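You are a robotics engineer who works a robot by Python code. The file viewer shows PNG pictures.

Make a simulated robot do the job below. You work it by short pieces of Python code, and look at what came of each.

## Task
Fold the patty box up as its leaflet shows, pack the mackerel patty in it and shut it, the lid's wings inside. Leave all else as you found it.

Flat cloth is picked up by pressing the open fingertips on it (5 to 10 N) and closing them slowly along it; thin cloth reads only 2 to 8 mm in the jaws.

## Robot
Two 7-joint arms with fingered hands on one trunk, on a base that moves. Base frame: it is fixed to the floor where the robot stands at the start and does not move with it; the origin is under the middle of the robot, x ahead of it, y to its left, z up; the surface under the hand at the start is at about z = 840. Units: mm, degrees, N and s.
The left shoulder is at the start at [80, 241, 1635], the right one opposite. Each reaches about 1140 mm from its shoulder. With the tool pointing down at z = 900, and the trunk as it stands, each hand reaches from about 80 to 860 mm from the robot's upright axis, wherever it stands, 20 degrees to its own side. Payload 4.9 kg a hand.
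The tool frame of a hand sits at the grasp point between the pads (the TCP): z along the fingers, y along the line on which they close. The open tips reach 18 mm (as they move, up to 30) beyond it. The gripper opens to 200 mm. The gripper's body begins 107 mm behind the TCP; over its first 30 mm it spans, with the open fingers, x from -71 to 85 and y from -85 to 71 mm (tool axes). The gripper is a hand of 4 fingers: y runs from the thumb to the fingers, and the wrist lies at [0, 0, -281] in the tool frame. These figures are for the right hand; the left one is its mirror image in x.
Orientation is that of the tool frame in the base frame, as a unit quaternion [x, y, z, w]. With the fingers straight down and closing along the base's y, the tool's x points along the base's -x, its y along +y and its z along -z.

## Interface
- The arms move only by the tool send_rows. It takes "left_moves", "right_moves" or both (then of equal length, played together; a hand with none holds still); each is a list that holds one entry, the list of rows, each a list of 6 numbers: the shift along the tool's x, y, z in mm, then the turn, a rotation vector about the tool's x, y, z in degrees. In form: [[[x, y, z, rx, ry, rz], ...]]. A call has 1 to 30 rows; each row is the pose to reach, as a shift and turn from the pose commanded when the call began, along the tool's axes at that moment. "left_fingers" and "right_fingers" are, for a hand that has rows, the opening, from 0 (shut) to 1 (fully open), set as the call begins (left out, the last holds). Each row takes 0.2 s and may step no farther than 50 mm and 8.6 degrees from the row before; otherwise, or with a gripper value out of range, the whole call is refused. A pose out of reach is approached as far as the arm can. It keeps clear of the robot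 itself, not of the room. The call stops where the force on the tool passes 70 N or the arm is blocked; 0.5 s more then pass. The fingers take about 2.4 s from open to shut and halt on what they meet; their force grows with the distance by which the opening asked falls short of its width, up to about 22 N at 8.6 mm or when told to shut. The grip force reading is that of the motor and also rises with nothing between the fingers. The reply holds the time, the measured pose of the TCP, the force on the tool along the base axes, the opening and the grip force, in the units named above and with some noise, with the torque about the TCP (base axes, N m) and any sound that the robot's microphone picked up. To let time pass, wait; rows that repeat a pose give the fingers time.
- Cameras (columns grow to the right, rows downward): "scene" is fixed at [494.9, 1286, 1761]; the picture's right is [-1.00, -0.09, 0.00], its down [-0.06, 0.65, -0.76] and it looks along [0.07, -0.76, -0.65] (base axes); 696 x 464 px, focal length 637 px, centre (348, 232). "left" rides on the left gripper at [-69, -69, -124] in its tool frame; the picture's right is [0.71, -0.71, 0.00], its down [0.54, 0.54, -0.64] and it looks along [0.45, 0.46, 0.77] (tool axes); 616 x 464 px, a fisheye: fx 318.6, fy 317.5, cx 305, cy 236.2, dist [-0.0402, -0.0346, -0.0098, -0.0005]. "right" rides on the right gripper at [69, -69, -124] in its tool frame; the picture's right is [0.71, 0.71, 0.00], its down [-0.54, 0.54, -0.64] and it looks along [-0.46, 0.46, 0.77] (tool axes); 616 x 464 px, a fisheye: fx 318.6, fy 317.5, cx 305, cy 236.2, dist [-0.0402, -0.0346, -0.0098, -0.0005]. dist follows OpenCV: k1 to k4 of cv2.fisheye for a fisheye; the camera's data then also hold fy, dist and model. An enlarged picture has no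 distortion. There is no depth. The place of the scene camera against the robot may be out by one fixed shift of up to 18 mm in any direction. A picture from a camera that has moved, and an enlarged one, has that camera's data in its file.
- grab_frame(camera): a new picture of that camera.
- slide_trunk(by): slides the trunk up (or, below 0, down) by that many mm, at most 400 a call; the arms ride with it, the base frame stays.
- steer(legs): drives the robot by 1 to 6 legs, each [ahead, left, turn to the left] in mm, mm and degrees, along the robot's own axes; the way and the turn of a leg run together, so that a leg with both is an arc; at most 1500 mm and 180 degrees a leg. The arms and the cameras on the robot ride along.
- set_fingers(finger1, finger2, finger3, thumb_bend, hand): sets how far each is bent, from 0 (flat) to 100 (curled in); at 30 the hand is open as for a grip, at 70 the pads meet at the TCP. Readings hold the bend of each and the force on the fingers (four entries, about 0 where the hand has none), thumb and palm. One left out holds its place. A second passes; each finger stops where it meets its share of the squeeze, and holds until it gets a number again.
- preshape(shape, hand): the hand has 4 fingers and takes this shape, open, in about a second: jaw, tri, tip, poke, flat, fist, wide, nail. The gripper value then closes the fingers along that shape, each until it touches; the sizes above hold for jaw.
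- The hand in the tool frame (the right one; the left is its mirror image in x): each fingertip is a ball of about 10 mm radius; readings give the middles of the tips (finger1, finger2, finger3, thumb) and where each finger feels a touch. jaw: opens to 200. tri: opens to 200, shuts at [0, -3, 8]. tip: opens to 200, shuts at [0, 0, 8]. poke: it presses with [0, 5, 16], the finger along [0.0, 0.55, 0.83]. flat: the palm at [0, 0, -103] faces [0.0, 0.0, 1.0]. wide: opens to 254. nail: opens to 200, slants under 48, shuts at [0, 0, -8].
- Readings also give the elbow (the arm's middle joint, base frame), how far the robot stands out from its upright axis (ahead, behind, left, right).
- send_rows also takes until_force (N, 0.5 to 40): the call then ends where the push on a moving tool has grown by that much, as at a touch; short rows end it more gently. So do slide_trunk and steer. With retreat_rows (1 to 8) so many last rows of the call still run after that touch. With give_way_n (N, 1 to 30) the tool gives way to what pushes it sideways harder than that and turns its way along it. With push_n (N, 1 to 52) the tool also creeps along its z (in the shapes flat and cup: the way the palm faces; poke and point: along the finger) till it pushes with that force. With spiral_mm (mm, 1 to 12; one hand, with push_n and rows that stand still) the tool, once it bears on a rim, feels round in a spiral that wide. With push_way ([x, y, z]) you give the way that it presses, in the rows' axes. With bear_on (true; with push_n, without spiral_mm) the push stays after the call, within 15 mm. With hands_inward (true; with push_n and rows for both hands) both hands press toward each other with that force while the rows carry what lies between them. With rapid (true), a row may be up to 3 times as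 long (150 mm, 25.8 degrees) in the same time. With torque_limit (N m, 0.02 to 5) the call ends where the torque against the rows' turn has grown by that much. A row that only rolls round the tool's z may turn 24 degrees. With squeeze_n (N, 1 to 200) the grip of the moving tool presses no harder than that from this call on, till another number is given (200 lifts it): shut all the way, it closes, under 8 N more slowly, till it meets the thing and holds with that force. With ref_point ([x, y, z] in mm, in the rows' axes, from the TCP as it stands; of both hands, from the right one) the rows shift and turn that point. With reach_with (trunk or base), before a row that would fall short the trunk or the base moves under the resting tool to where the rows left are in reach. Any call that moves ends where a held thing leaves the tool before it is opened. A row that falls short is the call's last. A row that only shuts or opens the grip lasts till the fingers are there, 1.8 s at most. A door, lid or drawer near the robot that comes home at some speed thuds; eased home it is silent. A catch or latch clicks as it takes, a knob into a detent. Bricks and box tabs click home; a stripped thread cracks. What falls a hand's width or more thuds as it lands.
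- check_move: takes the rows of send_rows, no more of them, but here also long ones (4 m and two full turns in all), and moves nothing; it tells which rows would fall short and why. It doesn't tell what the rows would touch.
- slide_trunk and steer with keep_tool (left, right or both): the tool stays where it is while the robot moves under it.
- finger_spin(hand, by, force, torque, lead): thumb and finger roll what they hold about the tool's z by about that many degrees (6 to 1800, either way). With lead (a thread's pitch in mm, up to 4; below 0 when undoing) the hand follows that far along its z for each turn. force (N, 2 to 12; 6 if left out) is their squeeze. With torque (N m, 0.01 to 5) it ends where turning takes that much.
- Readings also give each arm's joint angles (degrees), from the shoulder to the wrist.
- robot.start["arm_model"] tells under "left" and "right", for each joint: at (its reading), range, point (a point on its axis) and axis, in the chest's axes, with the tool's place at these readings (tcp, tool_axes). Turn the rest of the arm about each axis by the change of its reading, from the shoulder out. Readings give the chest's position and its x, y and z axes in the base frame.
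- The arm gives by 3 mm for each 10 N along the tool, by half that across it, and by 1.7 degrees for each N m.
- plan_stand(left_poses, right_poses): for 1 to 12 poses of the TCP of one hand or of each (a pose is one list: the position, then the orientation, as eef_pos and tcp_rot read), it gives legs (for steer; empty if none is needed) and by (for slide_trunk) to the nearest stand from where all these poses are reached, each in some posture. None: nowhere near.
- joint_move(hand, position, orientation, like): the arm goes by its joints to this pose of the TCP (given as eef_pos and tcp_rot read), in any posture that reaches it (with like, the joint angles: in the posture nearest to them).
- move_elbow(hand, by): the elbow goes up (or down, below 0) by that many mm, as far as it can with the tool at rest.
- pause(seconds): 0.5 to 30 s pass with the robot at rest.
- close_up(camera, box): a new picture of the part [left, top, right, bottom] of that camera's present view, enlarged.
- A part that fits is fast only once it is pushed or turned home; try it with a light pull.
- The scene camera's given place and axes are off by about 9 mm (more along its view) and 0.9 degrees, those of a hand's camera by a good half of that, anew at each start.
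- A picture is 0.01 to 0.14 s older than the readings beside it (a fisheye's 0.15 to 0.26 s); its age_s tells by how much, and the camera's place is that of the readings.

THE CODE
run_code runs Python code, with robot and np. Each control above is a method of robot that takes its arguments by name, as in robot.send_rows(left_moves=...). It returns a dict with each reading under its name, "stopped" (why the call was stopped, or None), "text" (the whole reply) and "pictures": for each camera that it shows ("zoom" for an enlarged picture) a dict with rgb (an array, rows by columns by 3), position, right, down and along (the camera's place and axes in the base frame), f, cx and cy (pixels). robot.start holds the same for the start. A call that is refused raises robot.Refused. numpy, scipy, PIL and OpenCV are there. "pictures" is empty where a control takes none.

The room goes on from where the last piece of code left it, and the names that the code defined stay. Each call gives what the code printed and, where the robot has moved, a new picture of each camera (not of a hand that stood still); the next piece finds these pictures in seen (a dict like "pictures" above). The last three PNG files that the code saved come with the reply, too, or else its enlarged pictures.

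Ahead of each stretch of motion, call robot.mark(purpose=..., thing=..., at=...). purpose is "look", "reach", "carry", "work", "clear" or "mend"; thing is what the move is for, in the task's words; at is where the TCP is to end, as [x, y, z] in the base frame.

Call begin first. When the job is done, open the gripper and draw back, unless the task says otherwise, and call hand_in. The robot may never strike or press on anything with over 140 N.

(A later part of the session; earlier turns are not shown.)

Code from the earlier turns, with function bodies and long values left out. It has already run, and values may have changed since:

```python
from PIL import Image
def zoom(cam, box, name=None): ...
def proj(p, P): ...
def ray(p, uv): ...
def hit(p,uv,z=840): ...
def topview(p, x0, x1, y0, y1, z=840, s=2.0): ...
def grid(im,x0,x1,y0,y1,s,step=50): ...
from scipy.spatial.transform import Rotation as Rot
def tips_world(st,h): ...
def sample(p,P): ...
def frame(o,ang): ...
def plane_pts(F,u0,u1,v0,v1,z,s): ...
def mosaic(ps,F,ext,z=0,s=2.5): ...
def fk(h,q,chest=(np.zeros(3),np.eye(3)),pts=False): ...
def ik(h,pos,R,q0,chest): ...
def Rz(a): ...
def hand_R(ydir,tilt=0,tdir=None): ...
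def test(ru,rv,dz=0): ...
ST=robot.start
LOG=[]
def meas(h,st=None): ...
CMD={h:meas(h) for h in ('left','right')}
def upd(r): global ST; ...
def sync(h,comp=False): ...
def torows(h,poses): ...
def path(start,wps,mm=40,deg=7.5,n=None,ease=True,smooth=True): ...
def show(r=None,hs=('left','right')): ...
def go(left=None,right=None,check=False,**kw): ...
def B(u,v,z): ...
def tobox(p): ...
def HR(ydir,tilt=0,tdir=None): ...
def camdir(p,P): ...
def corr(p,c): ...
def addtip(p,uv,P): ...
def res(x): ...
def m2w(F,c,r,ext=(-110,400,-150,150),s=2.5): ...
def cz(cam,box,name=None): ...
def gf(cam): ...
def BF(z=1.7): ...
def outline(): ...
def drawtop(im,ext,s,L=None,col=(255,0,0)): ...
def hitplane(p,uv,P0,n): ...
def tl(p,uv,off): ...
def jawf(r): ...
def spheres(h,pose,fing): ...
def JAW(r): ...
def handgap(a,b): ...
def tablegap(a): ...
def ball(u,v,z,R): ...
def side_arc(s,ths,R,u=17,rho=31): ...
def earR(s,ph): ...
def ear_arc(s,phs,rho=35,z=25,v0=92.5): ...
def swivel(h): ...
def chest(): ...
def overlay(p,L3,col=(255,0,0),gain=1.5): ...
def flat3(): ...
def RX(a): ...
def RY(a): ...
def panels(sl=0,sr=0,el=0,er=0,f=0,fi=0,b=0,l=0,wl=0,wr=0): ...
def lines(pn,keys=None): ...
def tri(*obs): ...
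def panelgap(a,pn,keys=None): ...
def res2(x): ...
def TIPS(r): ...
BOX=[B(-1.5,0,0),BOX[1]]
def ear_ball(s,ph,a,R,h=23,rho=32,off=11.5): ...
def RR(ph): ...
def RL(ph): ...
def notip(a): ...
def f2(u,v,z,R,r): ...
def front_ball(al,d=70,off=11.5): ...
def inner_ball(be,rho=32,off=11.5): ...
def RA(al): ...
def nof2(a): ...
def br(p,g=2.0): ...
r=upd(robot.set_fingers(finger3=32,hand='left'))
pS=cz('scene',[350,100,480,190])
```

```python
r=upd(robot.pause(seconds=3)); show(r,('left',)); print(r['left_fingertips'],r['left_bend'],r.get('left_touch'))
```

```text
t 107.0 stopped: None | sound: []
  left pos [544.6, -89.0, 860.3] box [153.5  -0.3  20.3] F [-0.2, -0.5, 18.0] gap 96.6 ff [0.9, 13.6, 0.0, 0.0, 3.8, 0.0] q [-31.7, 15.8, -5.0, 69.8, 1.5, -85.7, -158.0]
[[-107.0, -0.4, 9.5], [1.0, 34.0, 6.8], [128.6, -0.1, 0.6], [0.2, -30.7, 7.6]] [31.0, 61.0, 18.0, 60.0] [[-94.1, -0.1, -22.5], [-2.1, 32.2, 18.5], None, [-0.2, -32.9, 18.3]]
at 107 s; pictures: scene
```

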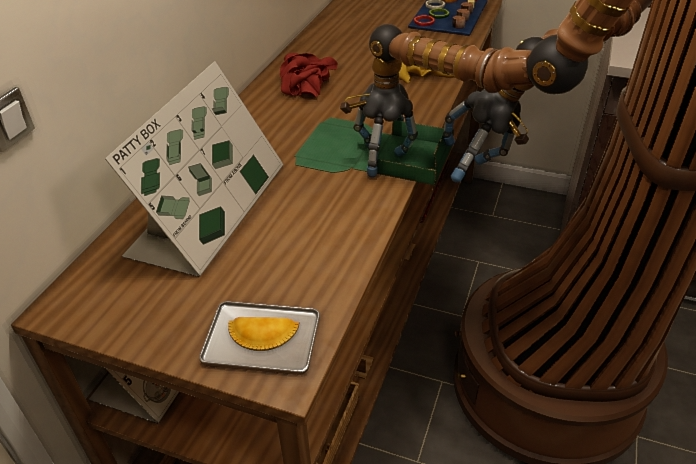

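```python
r=upd(robot.set_fingers(finger3=40,hand='left')); show(r,('left',)); print(r['left_fingertips'],r['left_bend'],r.get('left_touch'),r['left_gripper_force'])
Image.fromarray(br(cz('left',[360,250,500,390]),1.8)).save('z1.png')
```

```text
t 108.0 stopped: None | sound: []
  left pos [544.6, -88.9, 860.3] box [153.5  -0.2  20.3] F [0.3, 0.0, 19.0] gap 94.8 ff [2.1, 13.5, 0.5, 0.0, 3.6, 0.1] q [-31.7, 15.8, -5.0, 69.8, 1.6, -85.7, -158.1]
[[-104.8, 0.6, 8.5], [1.0, 34.0, 6.8], [114.6, 0.3, 5.7], [0.2, -30.7, 7.6]] [32.0, 61.0, 27.0, 60.0] [[-93.4, -0.5, -22.9], [-2.8, 31.4, 18.9], [98.7, -0.4, -21.5], [-1.0, -33.2, 18.0]] 9.0
at 108 s; pictures: scene, z1.png
```

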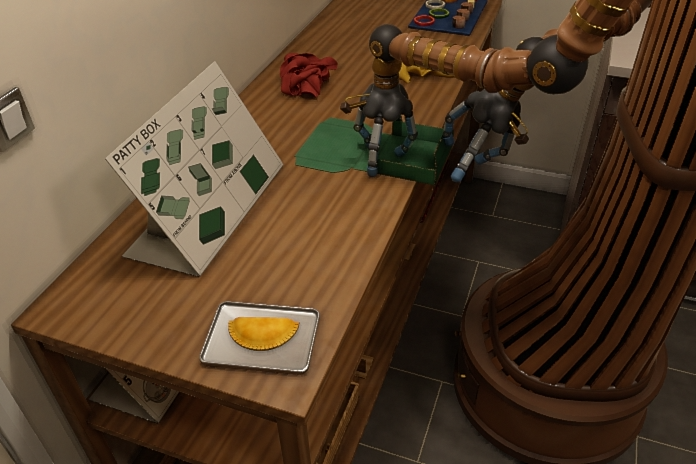

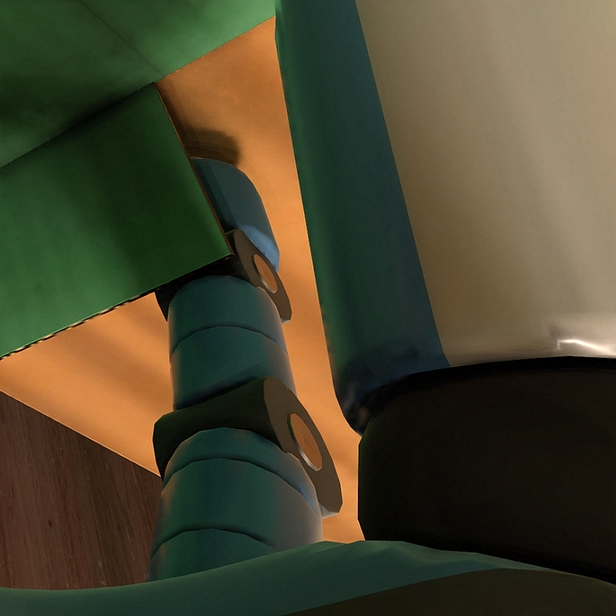

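```python
r=upd(robot.pause(seconds=1.5)); show(r,('left',)); print(r['left_fingertips'],r['left_bend'],r.get('left_touch'),r['left_gripper_force'])
pS=cz('scene',[350,100,480,190]); Image.fromarray(overlay(pS,lines(panels(sl=90,sr=90,el=88,er=88,f=87,fi=5)))).save('z1.png')
pA=cz('right',[410,80,530,200]); pB=cz('right',[215,235,335,355])
Image.fromarray(np.hstack([br(pA,2.5),br(pB,3.0)])).save('z2.png')
```

```text
t 109.5 stopped: None | sound: []
  left pos [544.6, -88.9, 860.3] box [153.5  -0.2  20.3] F [0.3, 0.3, 18.6] gap 94.8 ff [2.2, 13.6, 0.6, 0.0, 3.7, 0.1] q [-31.7, 15.8, -5.0, 69.8, 1.6, -85.7, -158.1]
[[-104.8, 0.6, 8.5], [1.0, 34.0, 6.8], [114.6, 0.3, 5.7], [0.2, -30.7, 7.6]] [32.0, 61.0, 27.0, 60.0] [[-92.6, -0.3, -23.1], [-2.8, 31.6, 19.6], [99.2, -0.5, -20.6], [-1.1, -32.7, 17.7]] 10.1
at 110 s; pictures: scene, z1.png, z2.png
```

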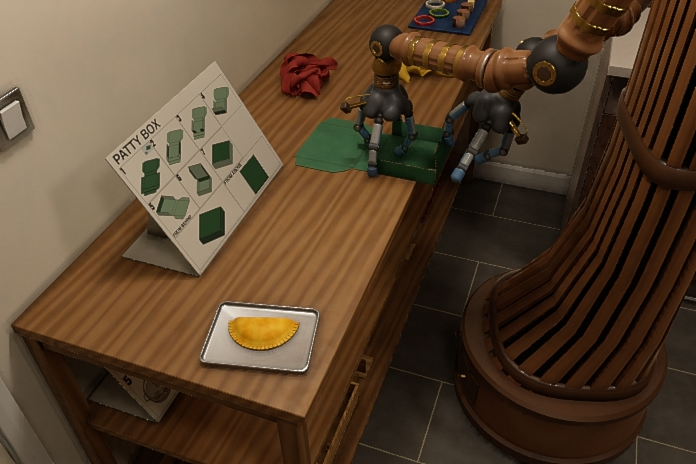

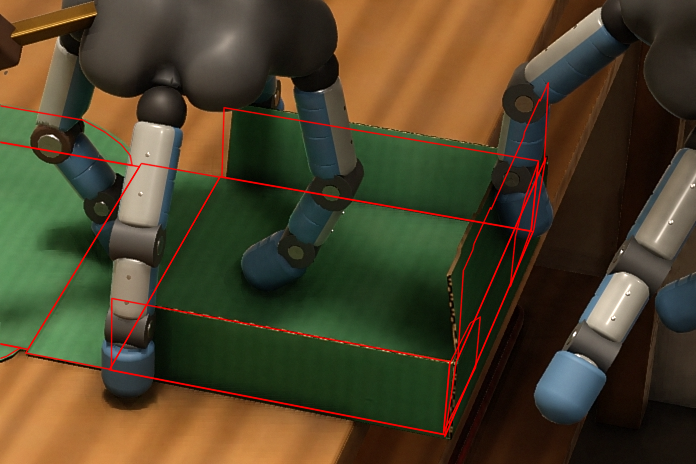

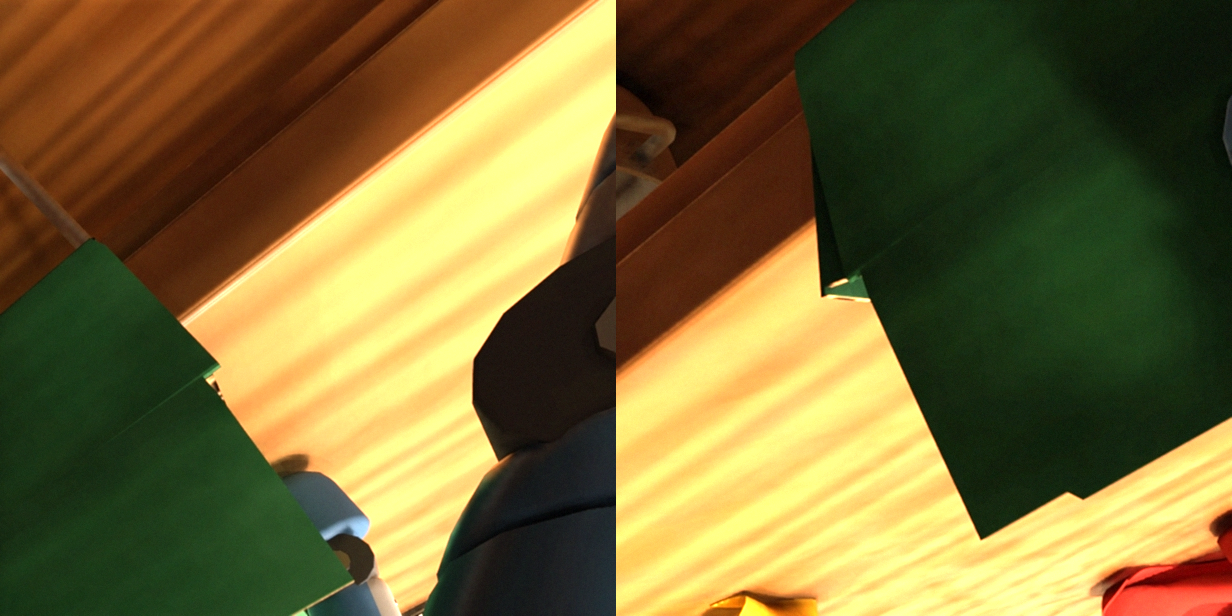

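```python
r=upd(robot.set_fingers(finger3=45,hand='left')); show(r,('left',)); print(r['left_fingertips'],r['left_bend'],r.get('left_touch'),r['left_gripper_force'])
pA=cz('right',[410,80,530,200]); pB=cz('right',[215,235,335,355])
Image.fromarray(np.hstack([br(pA,2.5),br(pB,3.0)])).save('z2.png')
```

```text
t 110.5 stopped: None | sound: []
  left pos [544.6, -88.9, 860.3] box [153.5  -0.2  20.3] F [-0.9, 0.4, 18.0] gap 94.8 ff [2.1, 13.4, 0.7, 0.1, 3.7, 0.0] q [-31.7, 15.8, -5.0, 69.9, 1.6, -85.7, -158.1]
[[-104.8, 0.6, 8.5], [1.0, 34.0, 6.8], [110.5, 0.5, 7.0], [0.2, -30.7, 7.6]] [32.0, 61.0, 30.0, 60.0] [[-93.0, -0.1, -22.4], [-2.3, 32.4, 19.1], [95.6, -0.3, -20.4], [-1.4, -33.6, 18.0]] 10.6
at 111 s; pictures: scene, z2.png
```

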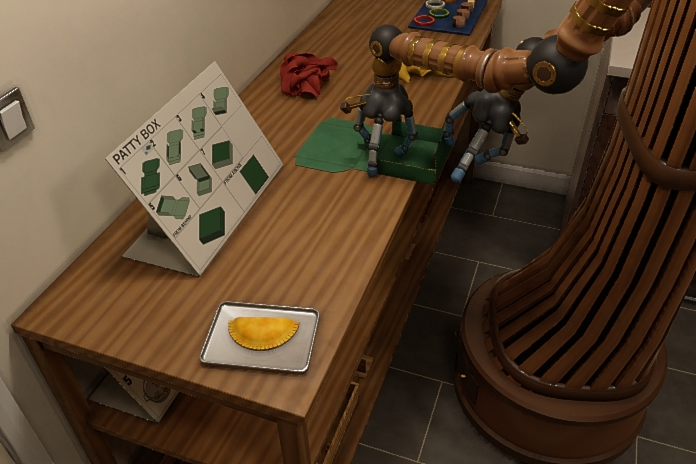

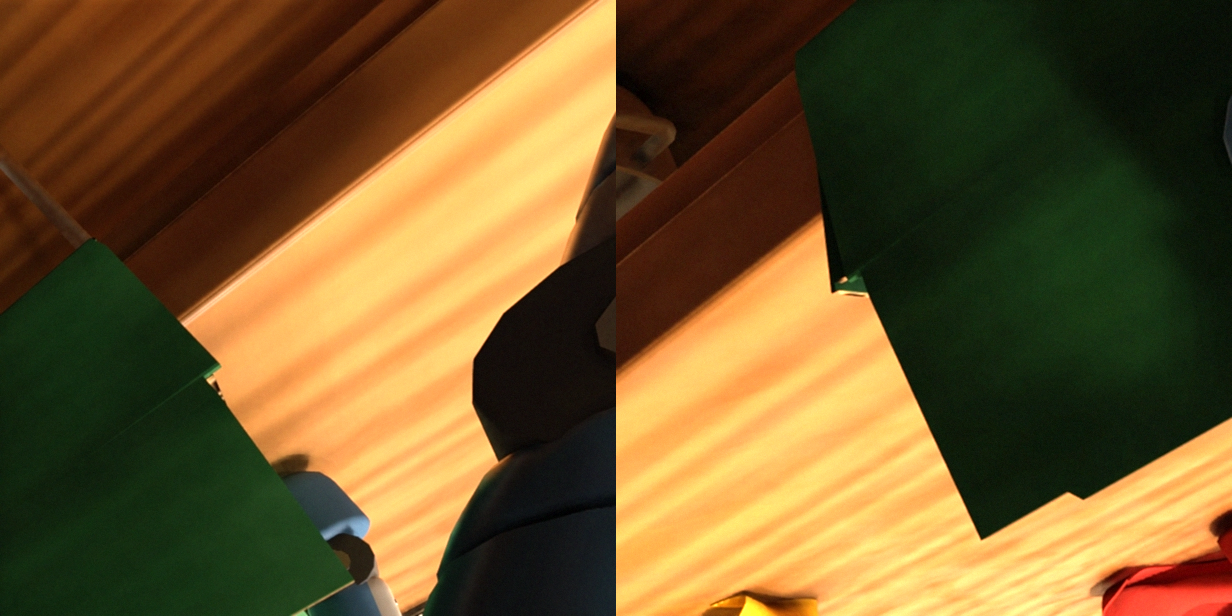

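```python
def inner_ball(be,rho=31,off=10):
    b=np.radians(be); return (0.5+rho*np.sin(b)-off*np.cos(b), 45+rho*np.cos(b)+off*np.sin(b))
sync('right')
Bp=[]
for i,be in enumerate([12,24,36,48,60,72,84,96,108,120,130]):
    rr=[33,26][min(i,1)]; tl=np.interp(be,[0,90,130],[25,21,14]); rho=np.interp(be,[0,90,130],[30,31,34])
    u,z=inner_ball(be,rho); Bp.append(f2(u,0,z,HR(0,tl),rr))
    a=spheres('right',Bp[-1],TIPS(rr)); th=tobox(Bp[-1][0]+Bp[-1][1]@[0,-rr,8])
    print(be,(round(u,1),round(z,1)),'thumb',th.round(1),handgap(a,spheres('left',meas('left'),[jawf(105),jawf(35),jawf(110),jawf(35)])),tablegap(a)[0],panelgap(a,panels(sl=90,sr=87),['sideL','sideR'])[0])
r=go(right=Bp,check=True)
```

```text
12 (np.float64(-3.0), np.float64(76.6)) thumb [-63.1  -0.   49.2] (np.float64(59.4), np.str_('f2.2'), np.str_('f2.0')) 78.1 66.5
24 (np.float64(3.7), np.float64(76.7)) thumb [-43.9  -0.   55.6] (np.float64(51.9), np.str_('f2.1'), np.str_('f2.0')) 75.1 62.0
36 (np.float64(10.3), np.float64(75.5)) thumb [-37.4  -0.   54.8] (np.float64(44.8), np.str_('f2.1'), np.str_('f2.0')) 71.2 59.0
48 (np.float64(16.5), np.float64(72.9)) thumb [-31.4  -0.   52.7] (np.float64(37.8), np.str_('f2.1'), np.str_('f2.0')) 66.6 55.9
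60 (np.float64(22.1), np.float64(69.0)) thumb [-26.   -0.   49.2] (np.float64(31.3), np.str_('f2.1'), np.str_('f2.0')) 61.2 52.6
72 (np.float64(26.7), np.float64(64.0)) thumb [-21.6  -0.   44.7] (np.float64(25.6), np.str_('f2.1'), np.str_('f2.0')) 55.2 49.1
84 (np.float64(30.2), np.float64(58.2)) thumb [-18.2  -0.   39.3] (np.float64(20.5), np.str_('f2.1'), np.str_('f2.0')) 48.8 45.8
96 (np.float64(32.8), np.float64(51.7)) thumb [-16.1  -0.   33.9] (np.float64(16.1), np.str_('f2.1'), np.str_('f2.1')) 41.9 43.0
108 (np.float64(34.4), np.float64(44.5)) thumb [-15.1  -0.   28.6] (np.float64(11.7), np.str_('f2.1'), np.str_('f2.1')) 34.6 40.4
120 (np.float64(34.3), np.float64(37.0)) thumb [-15.8  -0.   22.9] (np.float64(8.5), np.str_('f2.1'), np.str_('f2.0')) 27.3 37.6
130 (np.float64(33.0), np.float64(30.8)) thumb [-17.5  -0.   18.2] (np.float64(6.3), np.str_('f2.1'), np.str_('f2.0')) 21.5 34.2
right hand would fall short: row 10, 11 (row 10: the arm would meet the other arm; short by 7.0 mm and 2.0 degrees; the last pose is in reach with the trunk moved by 50.0 mm; with reach_with the robot looks for a place from which the rows are in reach)
right fingertips at the last pose, as now bent (base frame): [[436.0, 91.0, 885.0], [441.0, -62.0, 874.0], [362.0, -192.0, 886.0], [366.0, -42.0, 854.0]]
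at 111 s; pictures: scene
```

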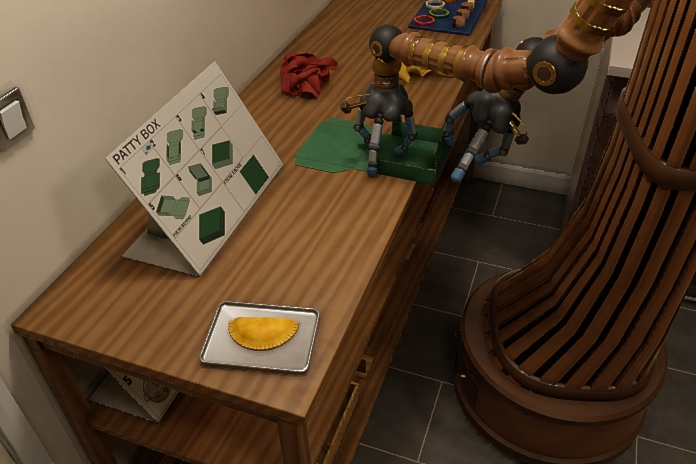

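```python
def RW(tl,side): return Rz(BOX[1])@RX(side)@hand_R(0,tl)
print(RW(0,12)[:,2]@Rz(BOX[1]))
hl=spheres('left',meas('left'),[jawf(105),jawf(35),jawf(110),jawf(35)])
def armgap(pose):
    P=fk('left',np.array(ST['left_joint angles']),chest(),True)[2]; w=pose[0]-281*pose[1][:,2]
    return min(np.linalg.norm(w-(P[3]+(P[5]-P[3])*t)) for t in np.linspace(0,1,30)).round(0)
Bp=[]
for i,be in enumerate([12,24,36,48,60,72,84,96,108,120,130]):
    rr=[33,26][min(i,1)]; tl=np.interp(be,[0,90,130],[25,21,14]); rho=np.interp(be,[0,90,130],[30,31,34])
    k=np.interp(be,[0,84],[0,1])
    u,z=inner_ball(be,rho); Bp.append(f2(u,-24*k,z,RW(tl,14*k),rr))
    a=spheres('right',Bp[-1],TIPS(rr)); th=tobox(Bp[-1][0]+Bp[-1][1]@[0,-rr,8])
    print(be,'thumb',th.round(1),handgap(a,hl)[0],armgap(Bp[-1]),tablegap(a),panelgap(a,panels(sl=90,sr=87),['sideL','sideR'])[0])
fin=f2(14,-24,18,RW(4,14),13); a=spheres('right',fin,TIPS(13)); print(handgap(a,hl)[0],armgap(fin),tablegap(a),panelgap(a,panels(sl=90,sr=87),['sideL','sideR']))
r=go(right=Bp+path(Bp[-1],[fin],n=2),check=True)
```

```text
[-0.          0.20791169 -0.9781476 ]
12 thumb [-63.1  -2.5  49.2] 59.5 124.0 (np.float64(78.1), np.str_('f2.tip')) 66.6
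24 thumb [-43.9  -5.4  55.7] 52.4 128.0 (np.float64(75.1), np.str_('f2.tip')) 62.3
36 thumb [-37.4  -8.1  54.9] 46.1 136.0 (np.float64(71.2), np.str_('f2.tip')) 60.0
48 thumb [-31.4 -10.9  52.9] 40.4 145.0 (np.float64(66.6), np.str_('f2.tip')) 58.3
60 thumb [-26.  -13.7  49.5] 35.5 154.0 (np.float64(61.2), np.str_('f2.tip')) 57.8
72 thumb [-21.6 -16.6  45.1] 32.0 163.0 (np.float64(52.9), np.str_('f3.tip')) 56.0
84 thumb [-18.2 -19.4  39.9] 30.0 173.0 (np.float64(43.2), np.str_('f3.tip')) 53.1
96 thumb [-16.1 -19.7  34.4] 26.3 171.0 (np.float64(37.5), np.str_('f3.tip')) 47.6
108 thumb [-15.1 -20.1  29. ] 23.3 168.0 (np.float64(32.7), np.str_('f3.tip')) 42.0
120 thumb [-15.8 -20.6  23.3] 22.3 166.0 (np.float64(27.2), np.str_('f2.tip')) 36.2
130 thumb [-17.5 -21.   18.6] 22.3 164.0 (np.float64(21.5), np.str_('f2.tip')) 31.5
23.4 150.0 (np.float64(21.1), np.str_('f2.2')) (24.9, 'f1.tip', 'sideL')
every row is in reach
right fingertips at the last pose, as now bent (base frame): [[424.0, 59.0, 913.0], [429.0, -84.0, 860.0], [352.0, -215.0, 843.0], [353.0, -62.0, 854.0]]
at 111 s; pictures: scene
```

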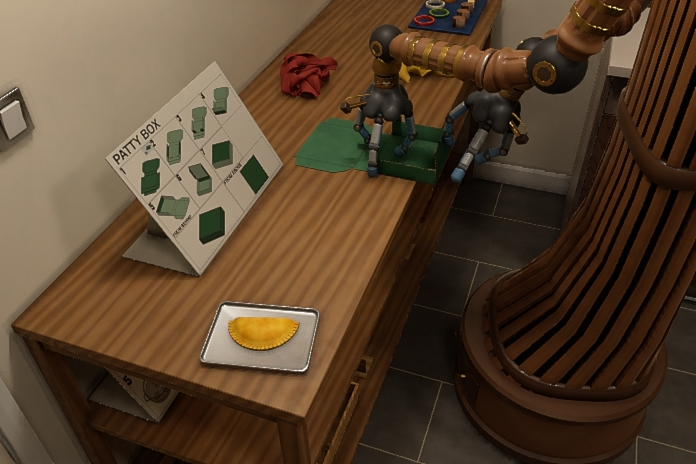

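```python
robot.mark(purpose='work',thing='inner front wall of the patty box: fold it over the ears',at=Bp[-1][0].tolist())
r=go(right=Bp,right_fingers=0.16,until_force=12); show(r); print(r.get('right_touch'),[tobox(t).round(1) for t in tips_world(ST,'right')[[1,3]]])
pn=panels(sl=90,sr=88,el=90,er=90,f=89,fi=130)
pS=cz('scene',[395,120,480,190]); Image.fromarray(np.vstack([br(pS,1.7),overlay(pS,lines(pn))])).save('z1.png')
Image.fromarray(br(cz('left',[100,220,320,420]),2)).save('z2.png')
```

```text
t 114.8 stopped: None | sound: []
  left pos [544.6, -88.9, 860.2] box [153.5  -0.2  20.2] F [-0.6, 1.7, 17.4] gap 94.8 ff [2.0, 13.7, 0.0, 0.0, 4.1, 0.1] q [-31.7, 15.7, -5.0, 69.9, 1.5, -85.6, -158.0]
  right pos [395.0, -75.6, 872.8] box [  5.4 -25.   32.8] F [0.6, -0.7, 2.5] gap 31.3 ff [0.0, 2.4, 0.0, 0.0, 0.0, 0.0] q [-21.6, -24.5, -3.5, 110.0, 0.0, -65.8, 40.8]
[None, [-5.2, 24.0, 19.0], None, None] [array([ 32.5, -25.1,  31.2]), array([-17.3, -21.6,  18.8])]
at 115 s; pictures: scene, right, z1.png, z2.png
```

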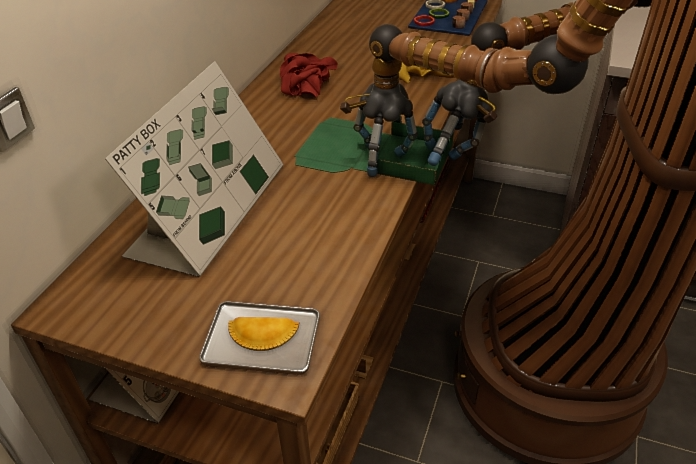

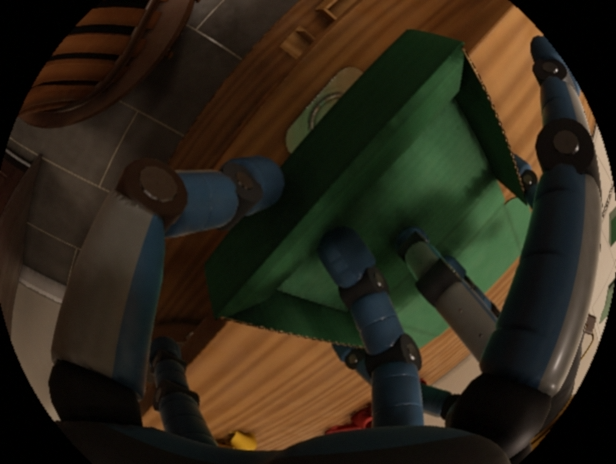

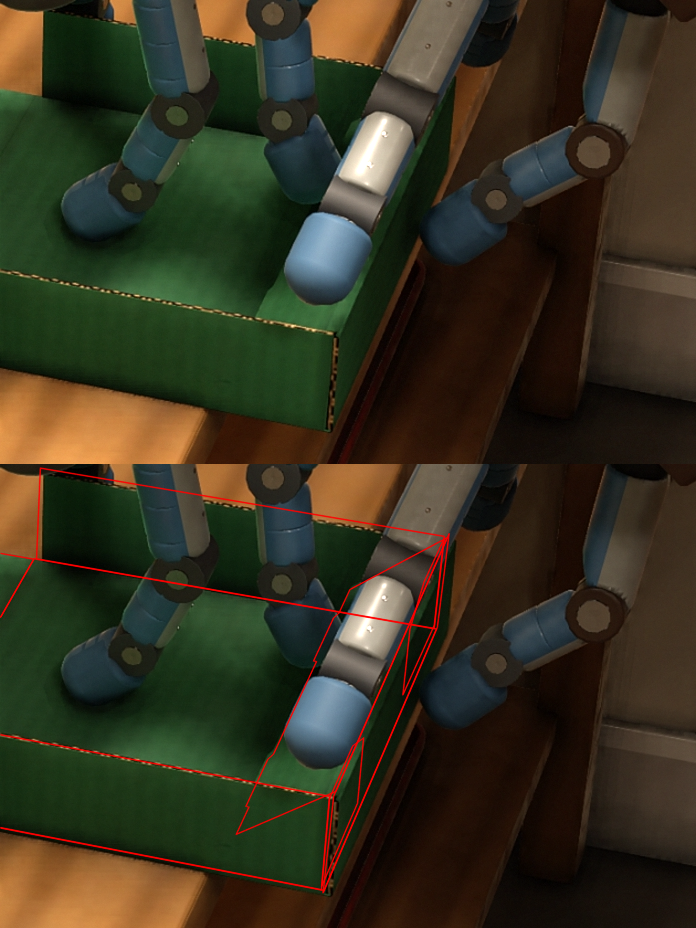

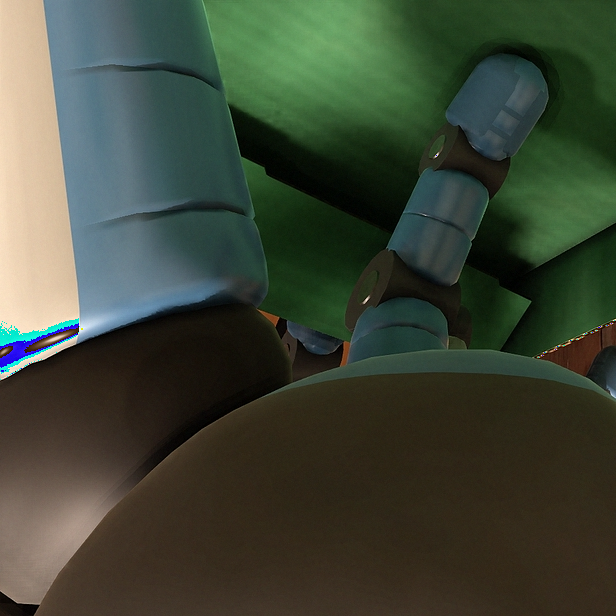

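```python
def br(p,g=2.0): return np.clip(p['rgb'].astype(float)*g,0,255).astype(np.uint8)
c1=f2(26,-24,22,RW(8,14),20)
robot.mark(purpose='work',thing='inner front wall of the patty box: press it out against the ears',at=c1[0].tolist())
r=go(right=path(CMD['right'],[c1],n=3,ease=False),right_fingers=0.10); show(r); print(r.get('right_touch'),[tobox(t).round(1) for t in tips_world(ST,'right')[[1,3]]])
if not r['stopped'] and max(r['right_finger forces'])<10:
    c2=f2(14.5,-24,19.5,RW(3,14),13.5)
    r=go(right=path(CMD['right'],[c2],n=2,ease=False)+[c2]*3,right_fingers=0.0,squeeze_n=15); show(r); print(r.get('right_touch'),[tobox(t).round(1) for t in tips_world(ST,'right')[[1,3]]]); print(r['text'][-400:])
pS=cz('scene',[395,120,480,190]); Image.fromarray(br(pS,1.7)).save('z1.png')
Image.fromarray(br(cz('left',[100,220,320,420]),2.5)).save('z2.png')
```

```text
t 115.9 stopped: None | sound: []
  left pos [544.5, -88.9, 860.2] box [153.4  -0.3  20.2] F [-0.2, 0.9, 18.1] gap 94.8 ff [2.0, 13.7, 0.1, 0.0, 3.8, 0.1] q [-31.7, 15.7, -5.0, 69.9, 1.5, -85.7, -158.0]
  right pos [395.1, -75.3, 867.8] box [  5.4 -24.7  27.8] F [1.1, 0.1, 1.0] gap 29.6 ff [0.0, 2.9, 0.1, 0.0, 1.9, 0.0] q [-21.3, -21.8, -1.4, 108.4, 5.4, -71.8, 37.4]
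[None, [-1.4, 14.6, 11.3], None, [0.0, -9.8, 6.9]] [array([ 26.2, -23. ,  24.6]), array([-12.8, -22.6,  20.3])]
t 117.5 stopped: None | sound: []
  left pos [544.5, -88.9, 860.2] box [153.4  -0.3  20.2] F [-1.0, 0.9, 17.6] gap 94.5 ff [2.0, 13.5, 0.0, 0.0, 4.1, 0.0] q [-31.7, 15.7, -5.0, 69.9, 1.5, -85.7, -158.0]
  right pos [391.1, -74.3, 866.2] box [  1.3 -24.8  26.2] F [2.6, 1.0, 1.0] gap 20.9 ff [1.2, 10.2, 0.0, 0.0, 7.6, 0.0] q [-20.9, -19.9, 0.3, 107.3, 10.1, -76.7, 34.3]
[[117.5, -1.9, 12.7], [0.3, 9.5, 7.1], None, [0.0, -5.4, 4.8]] [array([ 16.4, -23. ,  21.7]), array([-12.3, -23.6,  21.1])]
joint angles: [-20.9, -19.9, 0.3, 107.3, 10.1, -76.7, 34.3]
right_elbow: [-26.1, -280.9, 1200.1]
right joints allow a turn about the tool's z of: [130.0, -250.0]
trunk travel left (down, up): [-652.0, 188.0]
robot x, y, heading: [-1.7, 2.0, 0.2]
stands out: [655.0, 300.0, 348.0, 352.0]
chest position: [2.0, -1.2, 1635.3]
chest axes: [[1.0, 0.0, -0.0013], [0.0, 1.0, 0.0005], [0.0013, -0.0005, 1.0]]
at 117 s; pictures: scene, right, z1.png, z2.png
```

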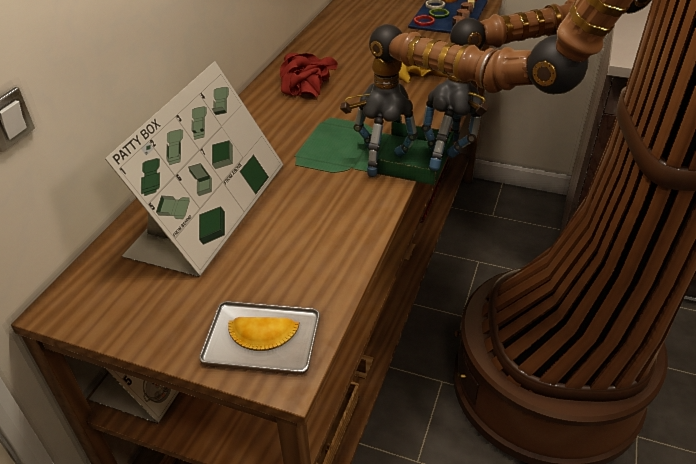

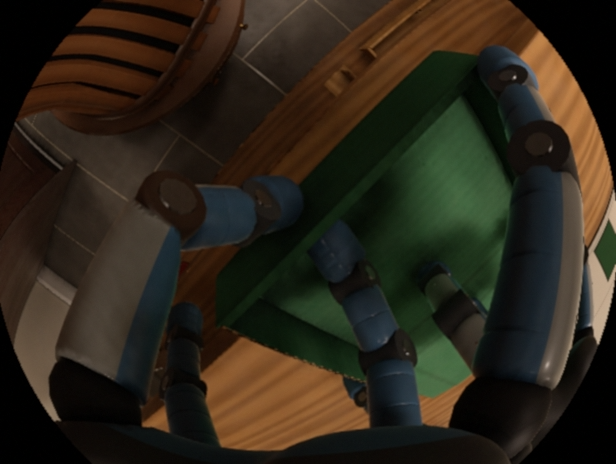

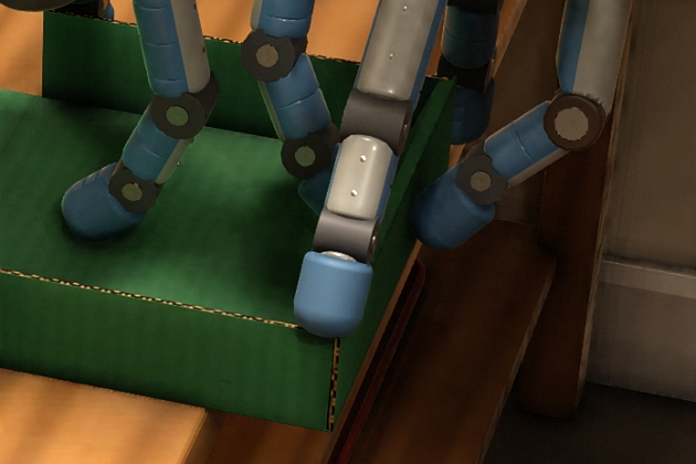

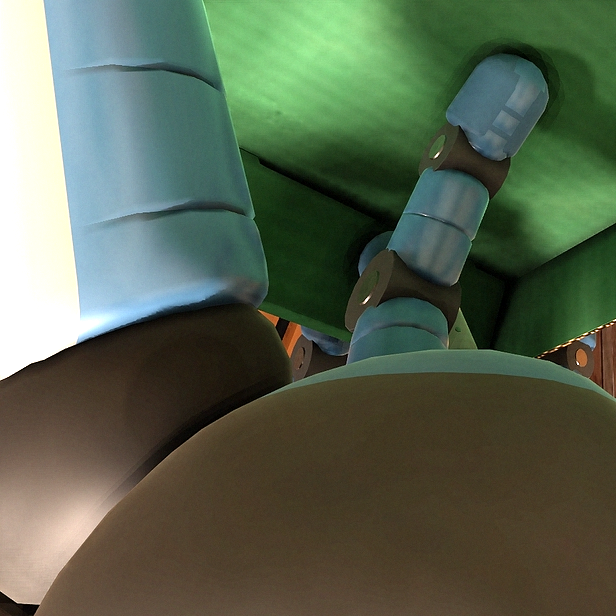

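```python
c3=f2(12,-24,18.5,RW(3,14),11.5)
r=go(right=[c3]*4,right_fingers=0.0,squeeze_n=200); print(r['text']); print([tobox(t).round(1) for t in tips_world(ST,'right')])
Image.fromarray(br(cz('right',[200,30,520,350]),2.2)).save('z1.png')
Image.fromarray(br(cz('left',[160,250,300,390]),2.5)).save('z2.png')
```

```text
time: 118.3
left_eef_pos: [544.5, -88.9, 860.2]
left_tcp_rot: [-0.613, 0.79, 0.0, -0.002]
left_ft_force: [0.0, 0.3, 19.0]
left_mean force: [-0.18, 0.91, 18.33]
left_moment: [0.09, 0.3, -0.01]
left_finger_gap: 94.5
left_gripper_force: 9.8
left_shape: fingers
left_bend: [32.0, 61.0, 30.0, 60.0]
left_finger forces: [1.9, 13.6, 0.1, 0.0, 4.0, 0.0]
left_fingertips: [[-104.8, 0.6, 8.5], [1.0, 34.0, 6.8], [109.0, -0.4, 7.6], [0.2, -30.7, 7.6]]
left_touch: [[-93.9, -0.1, -23.7], [-2.9, 31.7, 19.1], -, [-0.7, -33.7, 17.8]]
left_joint angles: [-31.7, 15.7, -5.0, 69.9, 1.5, -85.7, -158.0]
left_elbow: [212.5, 153.1, 1217.4]
right_eef_pos: [390.9, -75.1, 866.6]
right_tcp_rot: [0.787, 0.603, 0.116, -0.055]
right_ft_force: [2.9, 2.4, 2.5]
right_mean force: [2.97, 1.06, 2.26]
right_moment: [0.18, -0.15, -0.07]
right_finger_gap: 20.2
right_gripper_force: 22.1
right_shape: tip
right_bend: [24.0, 69.0, 26.0, 67.0]
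right_finger forces: [1.9, 16.4, 0.0, 0.1, 14.3, 0.0]
right_fingertips: [[119.2, 0.4, 4.7], [0.6, 14.8, 5.6], [-116.3, -0.1, 5.9], [-0.4, -13.2, 4.9]]
right_touch: [[116.5, -1.4, 13.6], [-0.6, 7.8, 6.7], -, [-0.7, -5.7, 5.0]]
right_joint angles: [-20.9, -20.1, 0.3, 107.3, 10.2, -76.5, 34.2]
right_elbow: [-27.4, -282.5, 1197.4]
right joints allow a turn about the tool's z of: [130.0, -250.0]
trunk travel left (down, up): [-652.0, 188.0]
robot x, y, heading: [-1.7, 2.0, 0.2]
stands out: [655.0, 300.0, 348.0, 353.0]
chest position: [1.9, -1.1, 1635.3]
chest axes: [[1.0, 0.0, -0.0013], [0.0, 1.0, 0.0004], [0.0013, -0.0004, 1.0]]
[array([ 2.1, 91. , 51.8]), array([ 16.4, -23.8,  22.1]), array([   1.3, -136.7,   -8.1]), array([-11.6, -24.5,  21.1])]
at 118 s; pictures: scene, z1.png, z2.png
```

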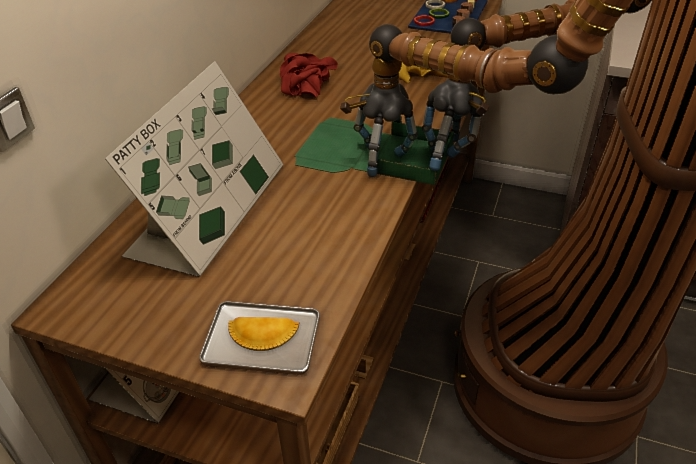

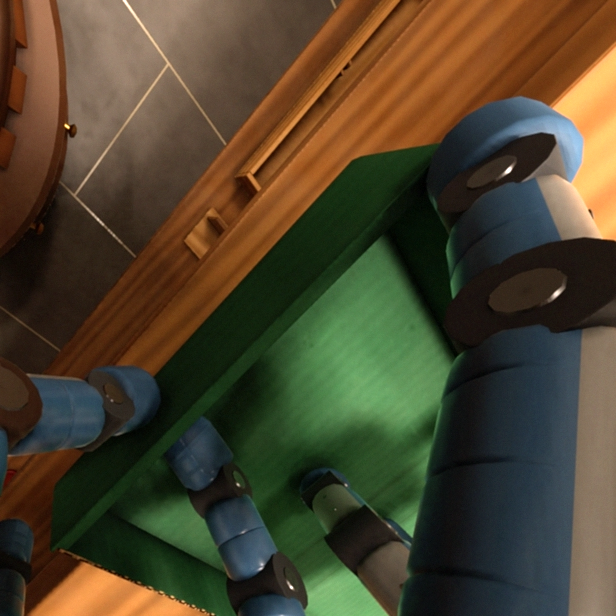

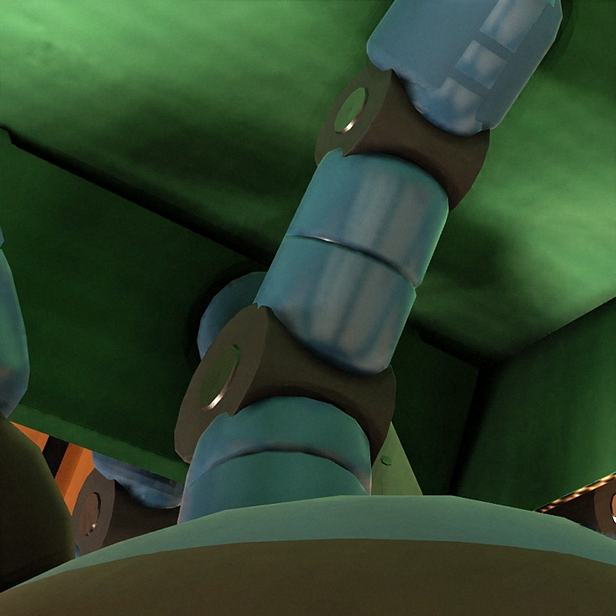

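```python
pz_=cz('left',[160,250,300,390])
def onz(p,uv,z): return tobox(hit(p,uv,840+z)).round(1)
print('right corner',onz(pz_,(482,367),4),'tab right',onz(pz_,(420,337),4),'tab left',onz(pz_,(6,130),2.3))
pw=cz('left',[110,230,330,400]); Image.fromarray(overlay(pw,lines(panels(sl=90,sr=90,el=90,er=90,f=90,fi=158),['base','front','inner','sideR']),gain=2.5)).save('z1.png')
pS=cz('scene',[405,150,455,190]); Image.fromarray(br(pS,2.2)).save('z2.png')
pA=cz('right',[200,230,320,350]); Image.fromarray(br(pA,3.0)).save('z3.png')
```

```text
right corner [ 12.9 -87.3   4. ] tab right [ 13.1 -68.    4. ] tab left [13.3 35.3  2.3]
at 118 s; pictures: z1.png, z2.png, z3.png
```

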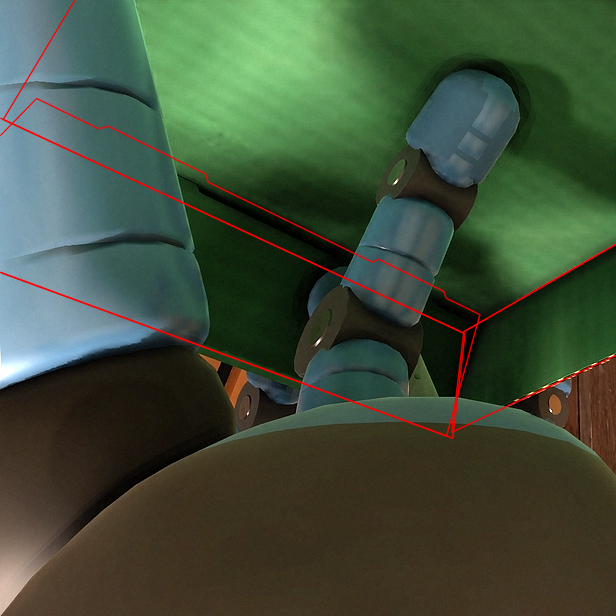

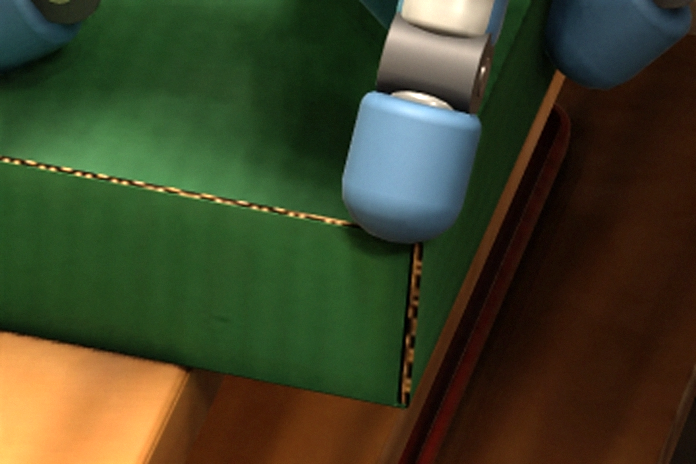

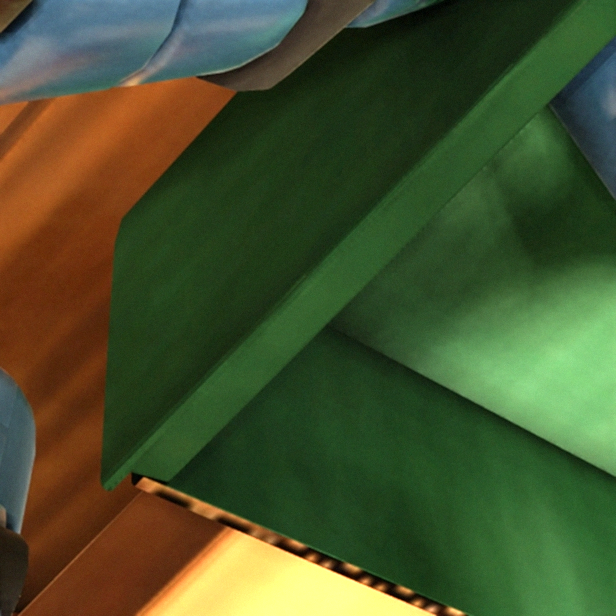

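```python
for l in LOG[-5:]: print(l['time'],l['right_bend'],l['right_finger_gap'],l['right_gripper_force'],l['right_fingertips'],[k for k in l if 'sound' in k or 'hear' in k])
print(CMD['right'][0],meas('right')[0],np.degrees(Rot.from_matrix(CMD['right'][1].T@meas('right')[1]).as_rotvec()))
```

```text
110.5 [0.0, 58.0, 0.0, 58.0] 58.9 0.2 [[145.5, -0.1, -12.9], [-0.2, 39.9, 8.6], [-146.2, 0.2, -12.5], [0.3, -40.4, 9.1]] []
114.8 [0.0, 63.0, 0.0, 64.0] 31.3 0.0 [[145.5, -0.1, -12.9], [-0.5, 25.9, 8.1], [-146.2, 0.2, -12.5], [0.0, -25.5, 8.4]] []
115.9 [11.0, 67.0, 13.0, 65.0] 29.6 10.2 [[136.0, 0.6, -5.1], [1.1, 20.1, 6.4], [-134.7, 0.1, -4.0], [0.1, -19.1, 5.1]] []
117.5 [24.0, 69.0, 26.0, 66.0] 20.9 15.1 [[119.2, 0.4, 4.7], [0.6, 14.8, 5.6], [-116.3, -0.1, 5.9], [-0.1, -13.8, 4.5]] []
118.3 [24.0, 69.0, 26.0, 67.0] 20.2 22.1 [[119.2, 0.4, 4.7], [0.6, 14.8, 5.6], [-116.3, -0.1, 5.9], [-0.4, -13.2, 4.9]] []
[389.70076036 -75.00106807 865.66774218] [390.9 -75.1 866.6] [-0.18221291  0.41549817  0.11784974]
at 118 s; pictures: none, as the robot has not moved
```

```python
Rc=RW(0,19); c4=(B(3,-22,21.5),Rc)
a=spheres('right',c4,[jawf(119),jawf(14),jawf(116),jawf(14)]); print(handgap(a,hl)[0],armgap(c4),panelgap(a,panels(sl=90,sr=90),['sideL','sideR']),tablegap(a))
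robot.mark(purpose='work',thing='inner front wall of the patty box: press it out against the ears, lower down',at=c4[0].tolist())
r=go(right=[CMD['right']]+path(CMD['right'],[c4],n=2,ease=False),right_fingers=0.125); show(r,('right',)); print(r.get('right_touch'),[tobox(t).round(1) for t in tips_world(ST,'right')])
c5=(B(0.5,-22,20.5),Rc)
r=go(right=[c4,c5,c5,c5,c5],right_fingers=0.0); print(r['text'][r['text'].find('right_eef'):]); print([tobox(t).round(1) for t in tips_world(ST,'right')])
pz_=cz('left',[160,250,300,390]); Image.fromarray(br(pz_,2.5)).save('z2.png')
```

```text
19.2 161.0 (3.2, 'f1.tip', 'sideL') (np.float64(15.6), np.str_('f2.2'))
t 120.8 stopped: None | sound: []
  right pos [393.9, -72.9, 861.7] box [  3.6 -22.7  21.7] F [-1.5, -1.6, 2.2] gap 24.4 ff [0.0, 1.9, 0.0, 0.0, 1.9, 0.1] q [-19.8, -19.2, 2.6, 105.2, 17.0, -76.3, 29.5]
[None, [-0.3, 10.2, 8.7], None, [-0.2, -8.2, 4.6]] [array([ 4.3, 91. , 55.1]), array([ 21.7, -20.6,  15.9]), array([   3.4, -131. ,  -21.2]), array([-12.6, -21.8,  16.8])]
right_eef_pos: [392.2, -71.3, 860.4]
right_tcp_rot: [0.781, 0.602, 0.13, -0.099]
right_ft_force: [1.5, 1.9, 0.8]
right_mean force: [1.82, 0.47, -0.03]
right_moment: [0.06, -0.01, 0.0]
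right_finger_gap: 21.3
right_gripper_force: 21.3
right_shape: tip
right_bend: [25.0, 71.0, 26.0, 66.0]
right_finger forces: [1.0, 12.9, 0.1, 0.0, 12.6, 0.0]
right_fingertips: [[116.5, 0.9, 4.8], [0.1, 12.5, 4.7], [-116.3, -0.1, 5.9], [-0.8, -12.3, 3.9]]
right_touch: [[115.4, -0.2, 12.7], [-0.2, 5.1, 4.9], -, [-0.1, -6.0, 3.4]]
right_joint angles: [-19.8, -19.5, 2.5, 105.2, 17.1, -75.8, 29.6]
right_elbow: [-24.1, -279.7, 1202.9]
right joints allow a turn about the tool's z of: [140.0, -250.0]
trunk travel left (down, up): [-652.0, 188.0]
robot x, y, heading: [-1.7, 2.0, 0.2]
stands out: [655.0, 300.0, 348.0, 349.0]
chest position: [2.1, -1.2, 1635.2]
chest axes: [[1.0, 0.0, -0.0014], [0.0, 1.0, 0.0005], [0.0014, -0.0005, 1.0]]
[array([ 2.8, 90.2, 53.4]), array([ 14.1, -20. ,  16. ]), array([   1.2, -129.8,  -22.7]), array([-10.7, -21. ,  16.4])]
at 123 s; pictures: scene, right, z2.png
```

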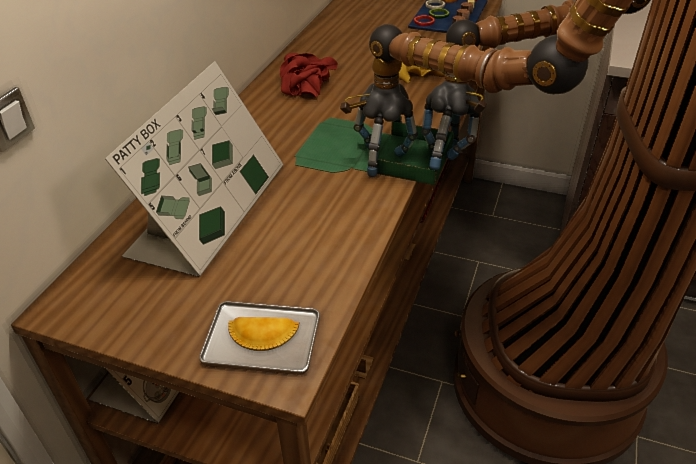

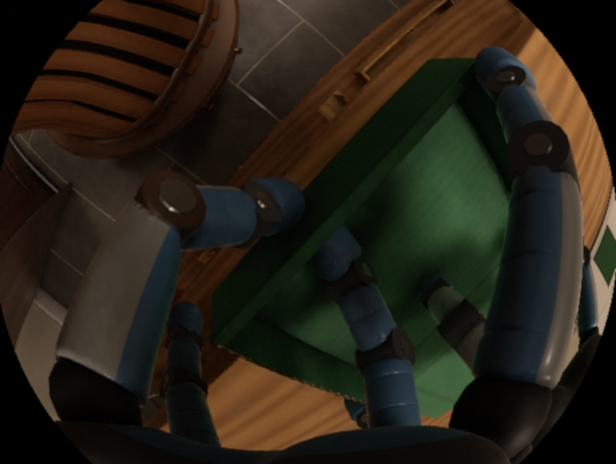

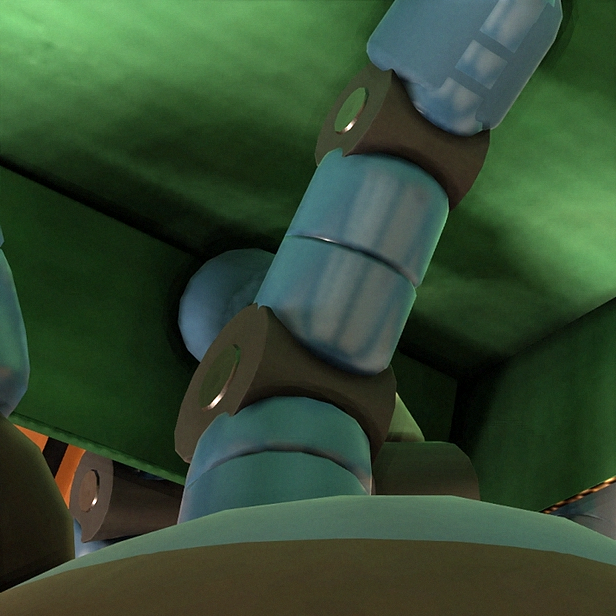

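```python
print('right corner',onz(pz_,(459,379),4),'edge',onz(pz_,(100,208),4),onz(pz_,(0,163),4))
for l in LOG[-4:]: print([x for x in l['text'].split('\n') if not x.startswith(('left','right','chest','trunk','robot','stands'))])
Image.fromarray(br(cz('left',[140,250,230,330]),3.5)).save('z1.png')
Image.fromarray(br(cz('left',[235,320,305,390]),4.5)).save('z2.png')
Image.fromarray(br(cz('right',[195,270,285,360]),3.0)).save('z3.png')
```

```text
right corner [  4.5 -86.8   4. ] edge [ 5.7 10.6  4. ] [ 5.2 32.   4. ]
['time: 117.5']
['time: 118.3']
['time: 120.8']
['time: 122.8']
at 124 s; pictures: z1.png, z2.png, z3.png
```

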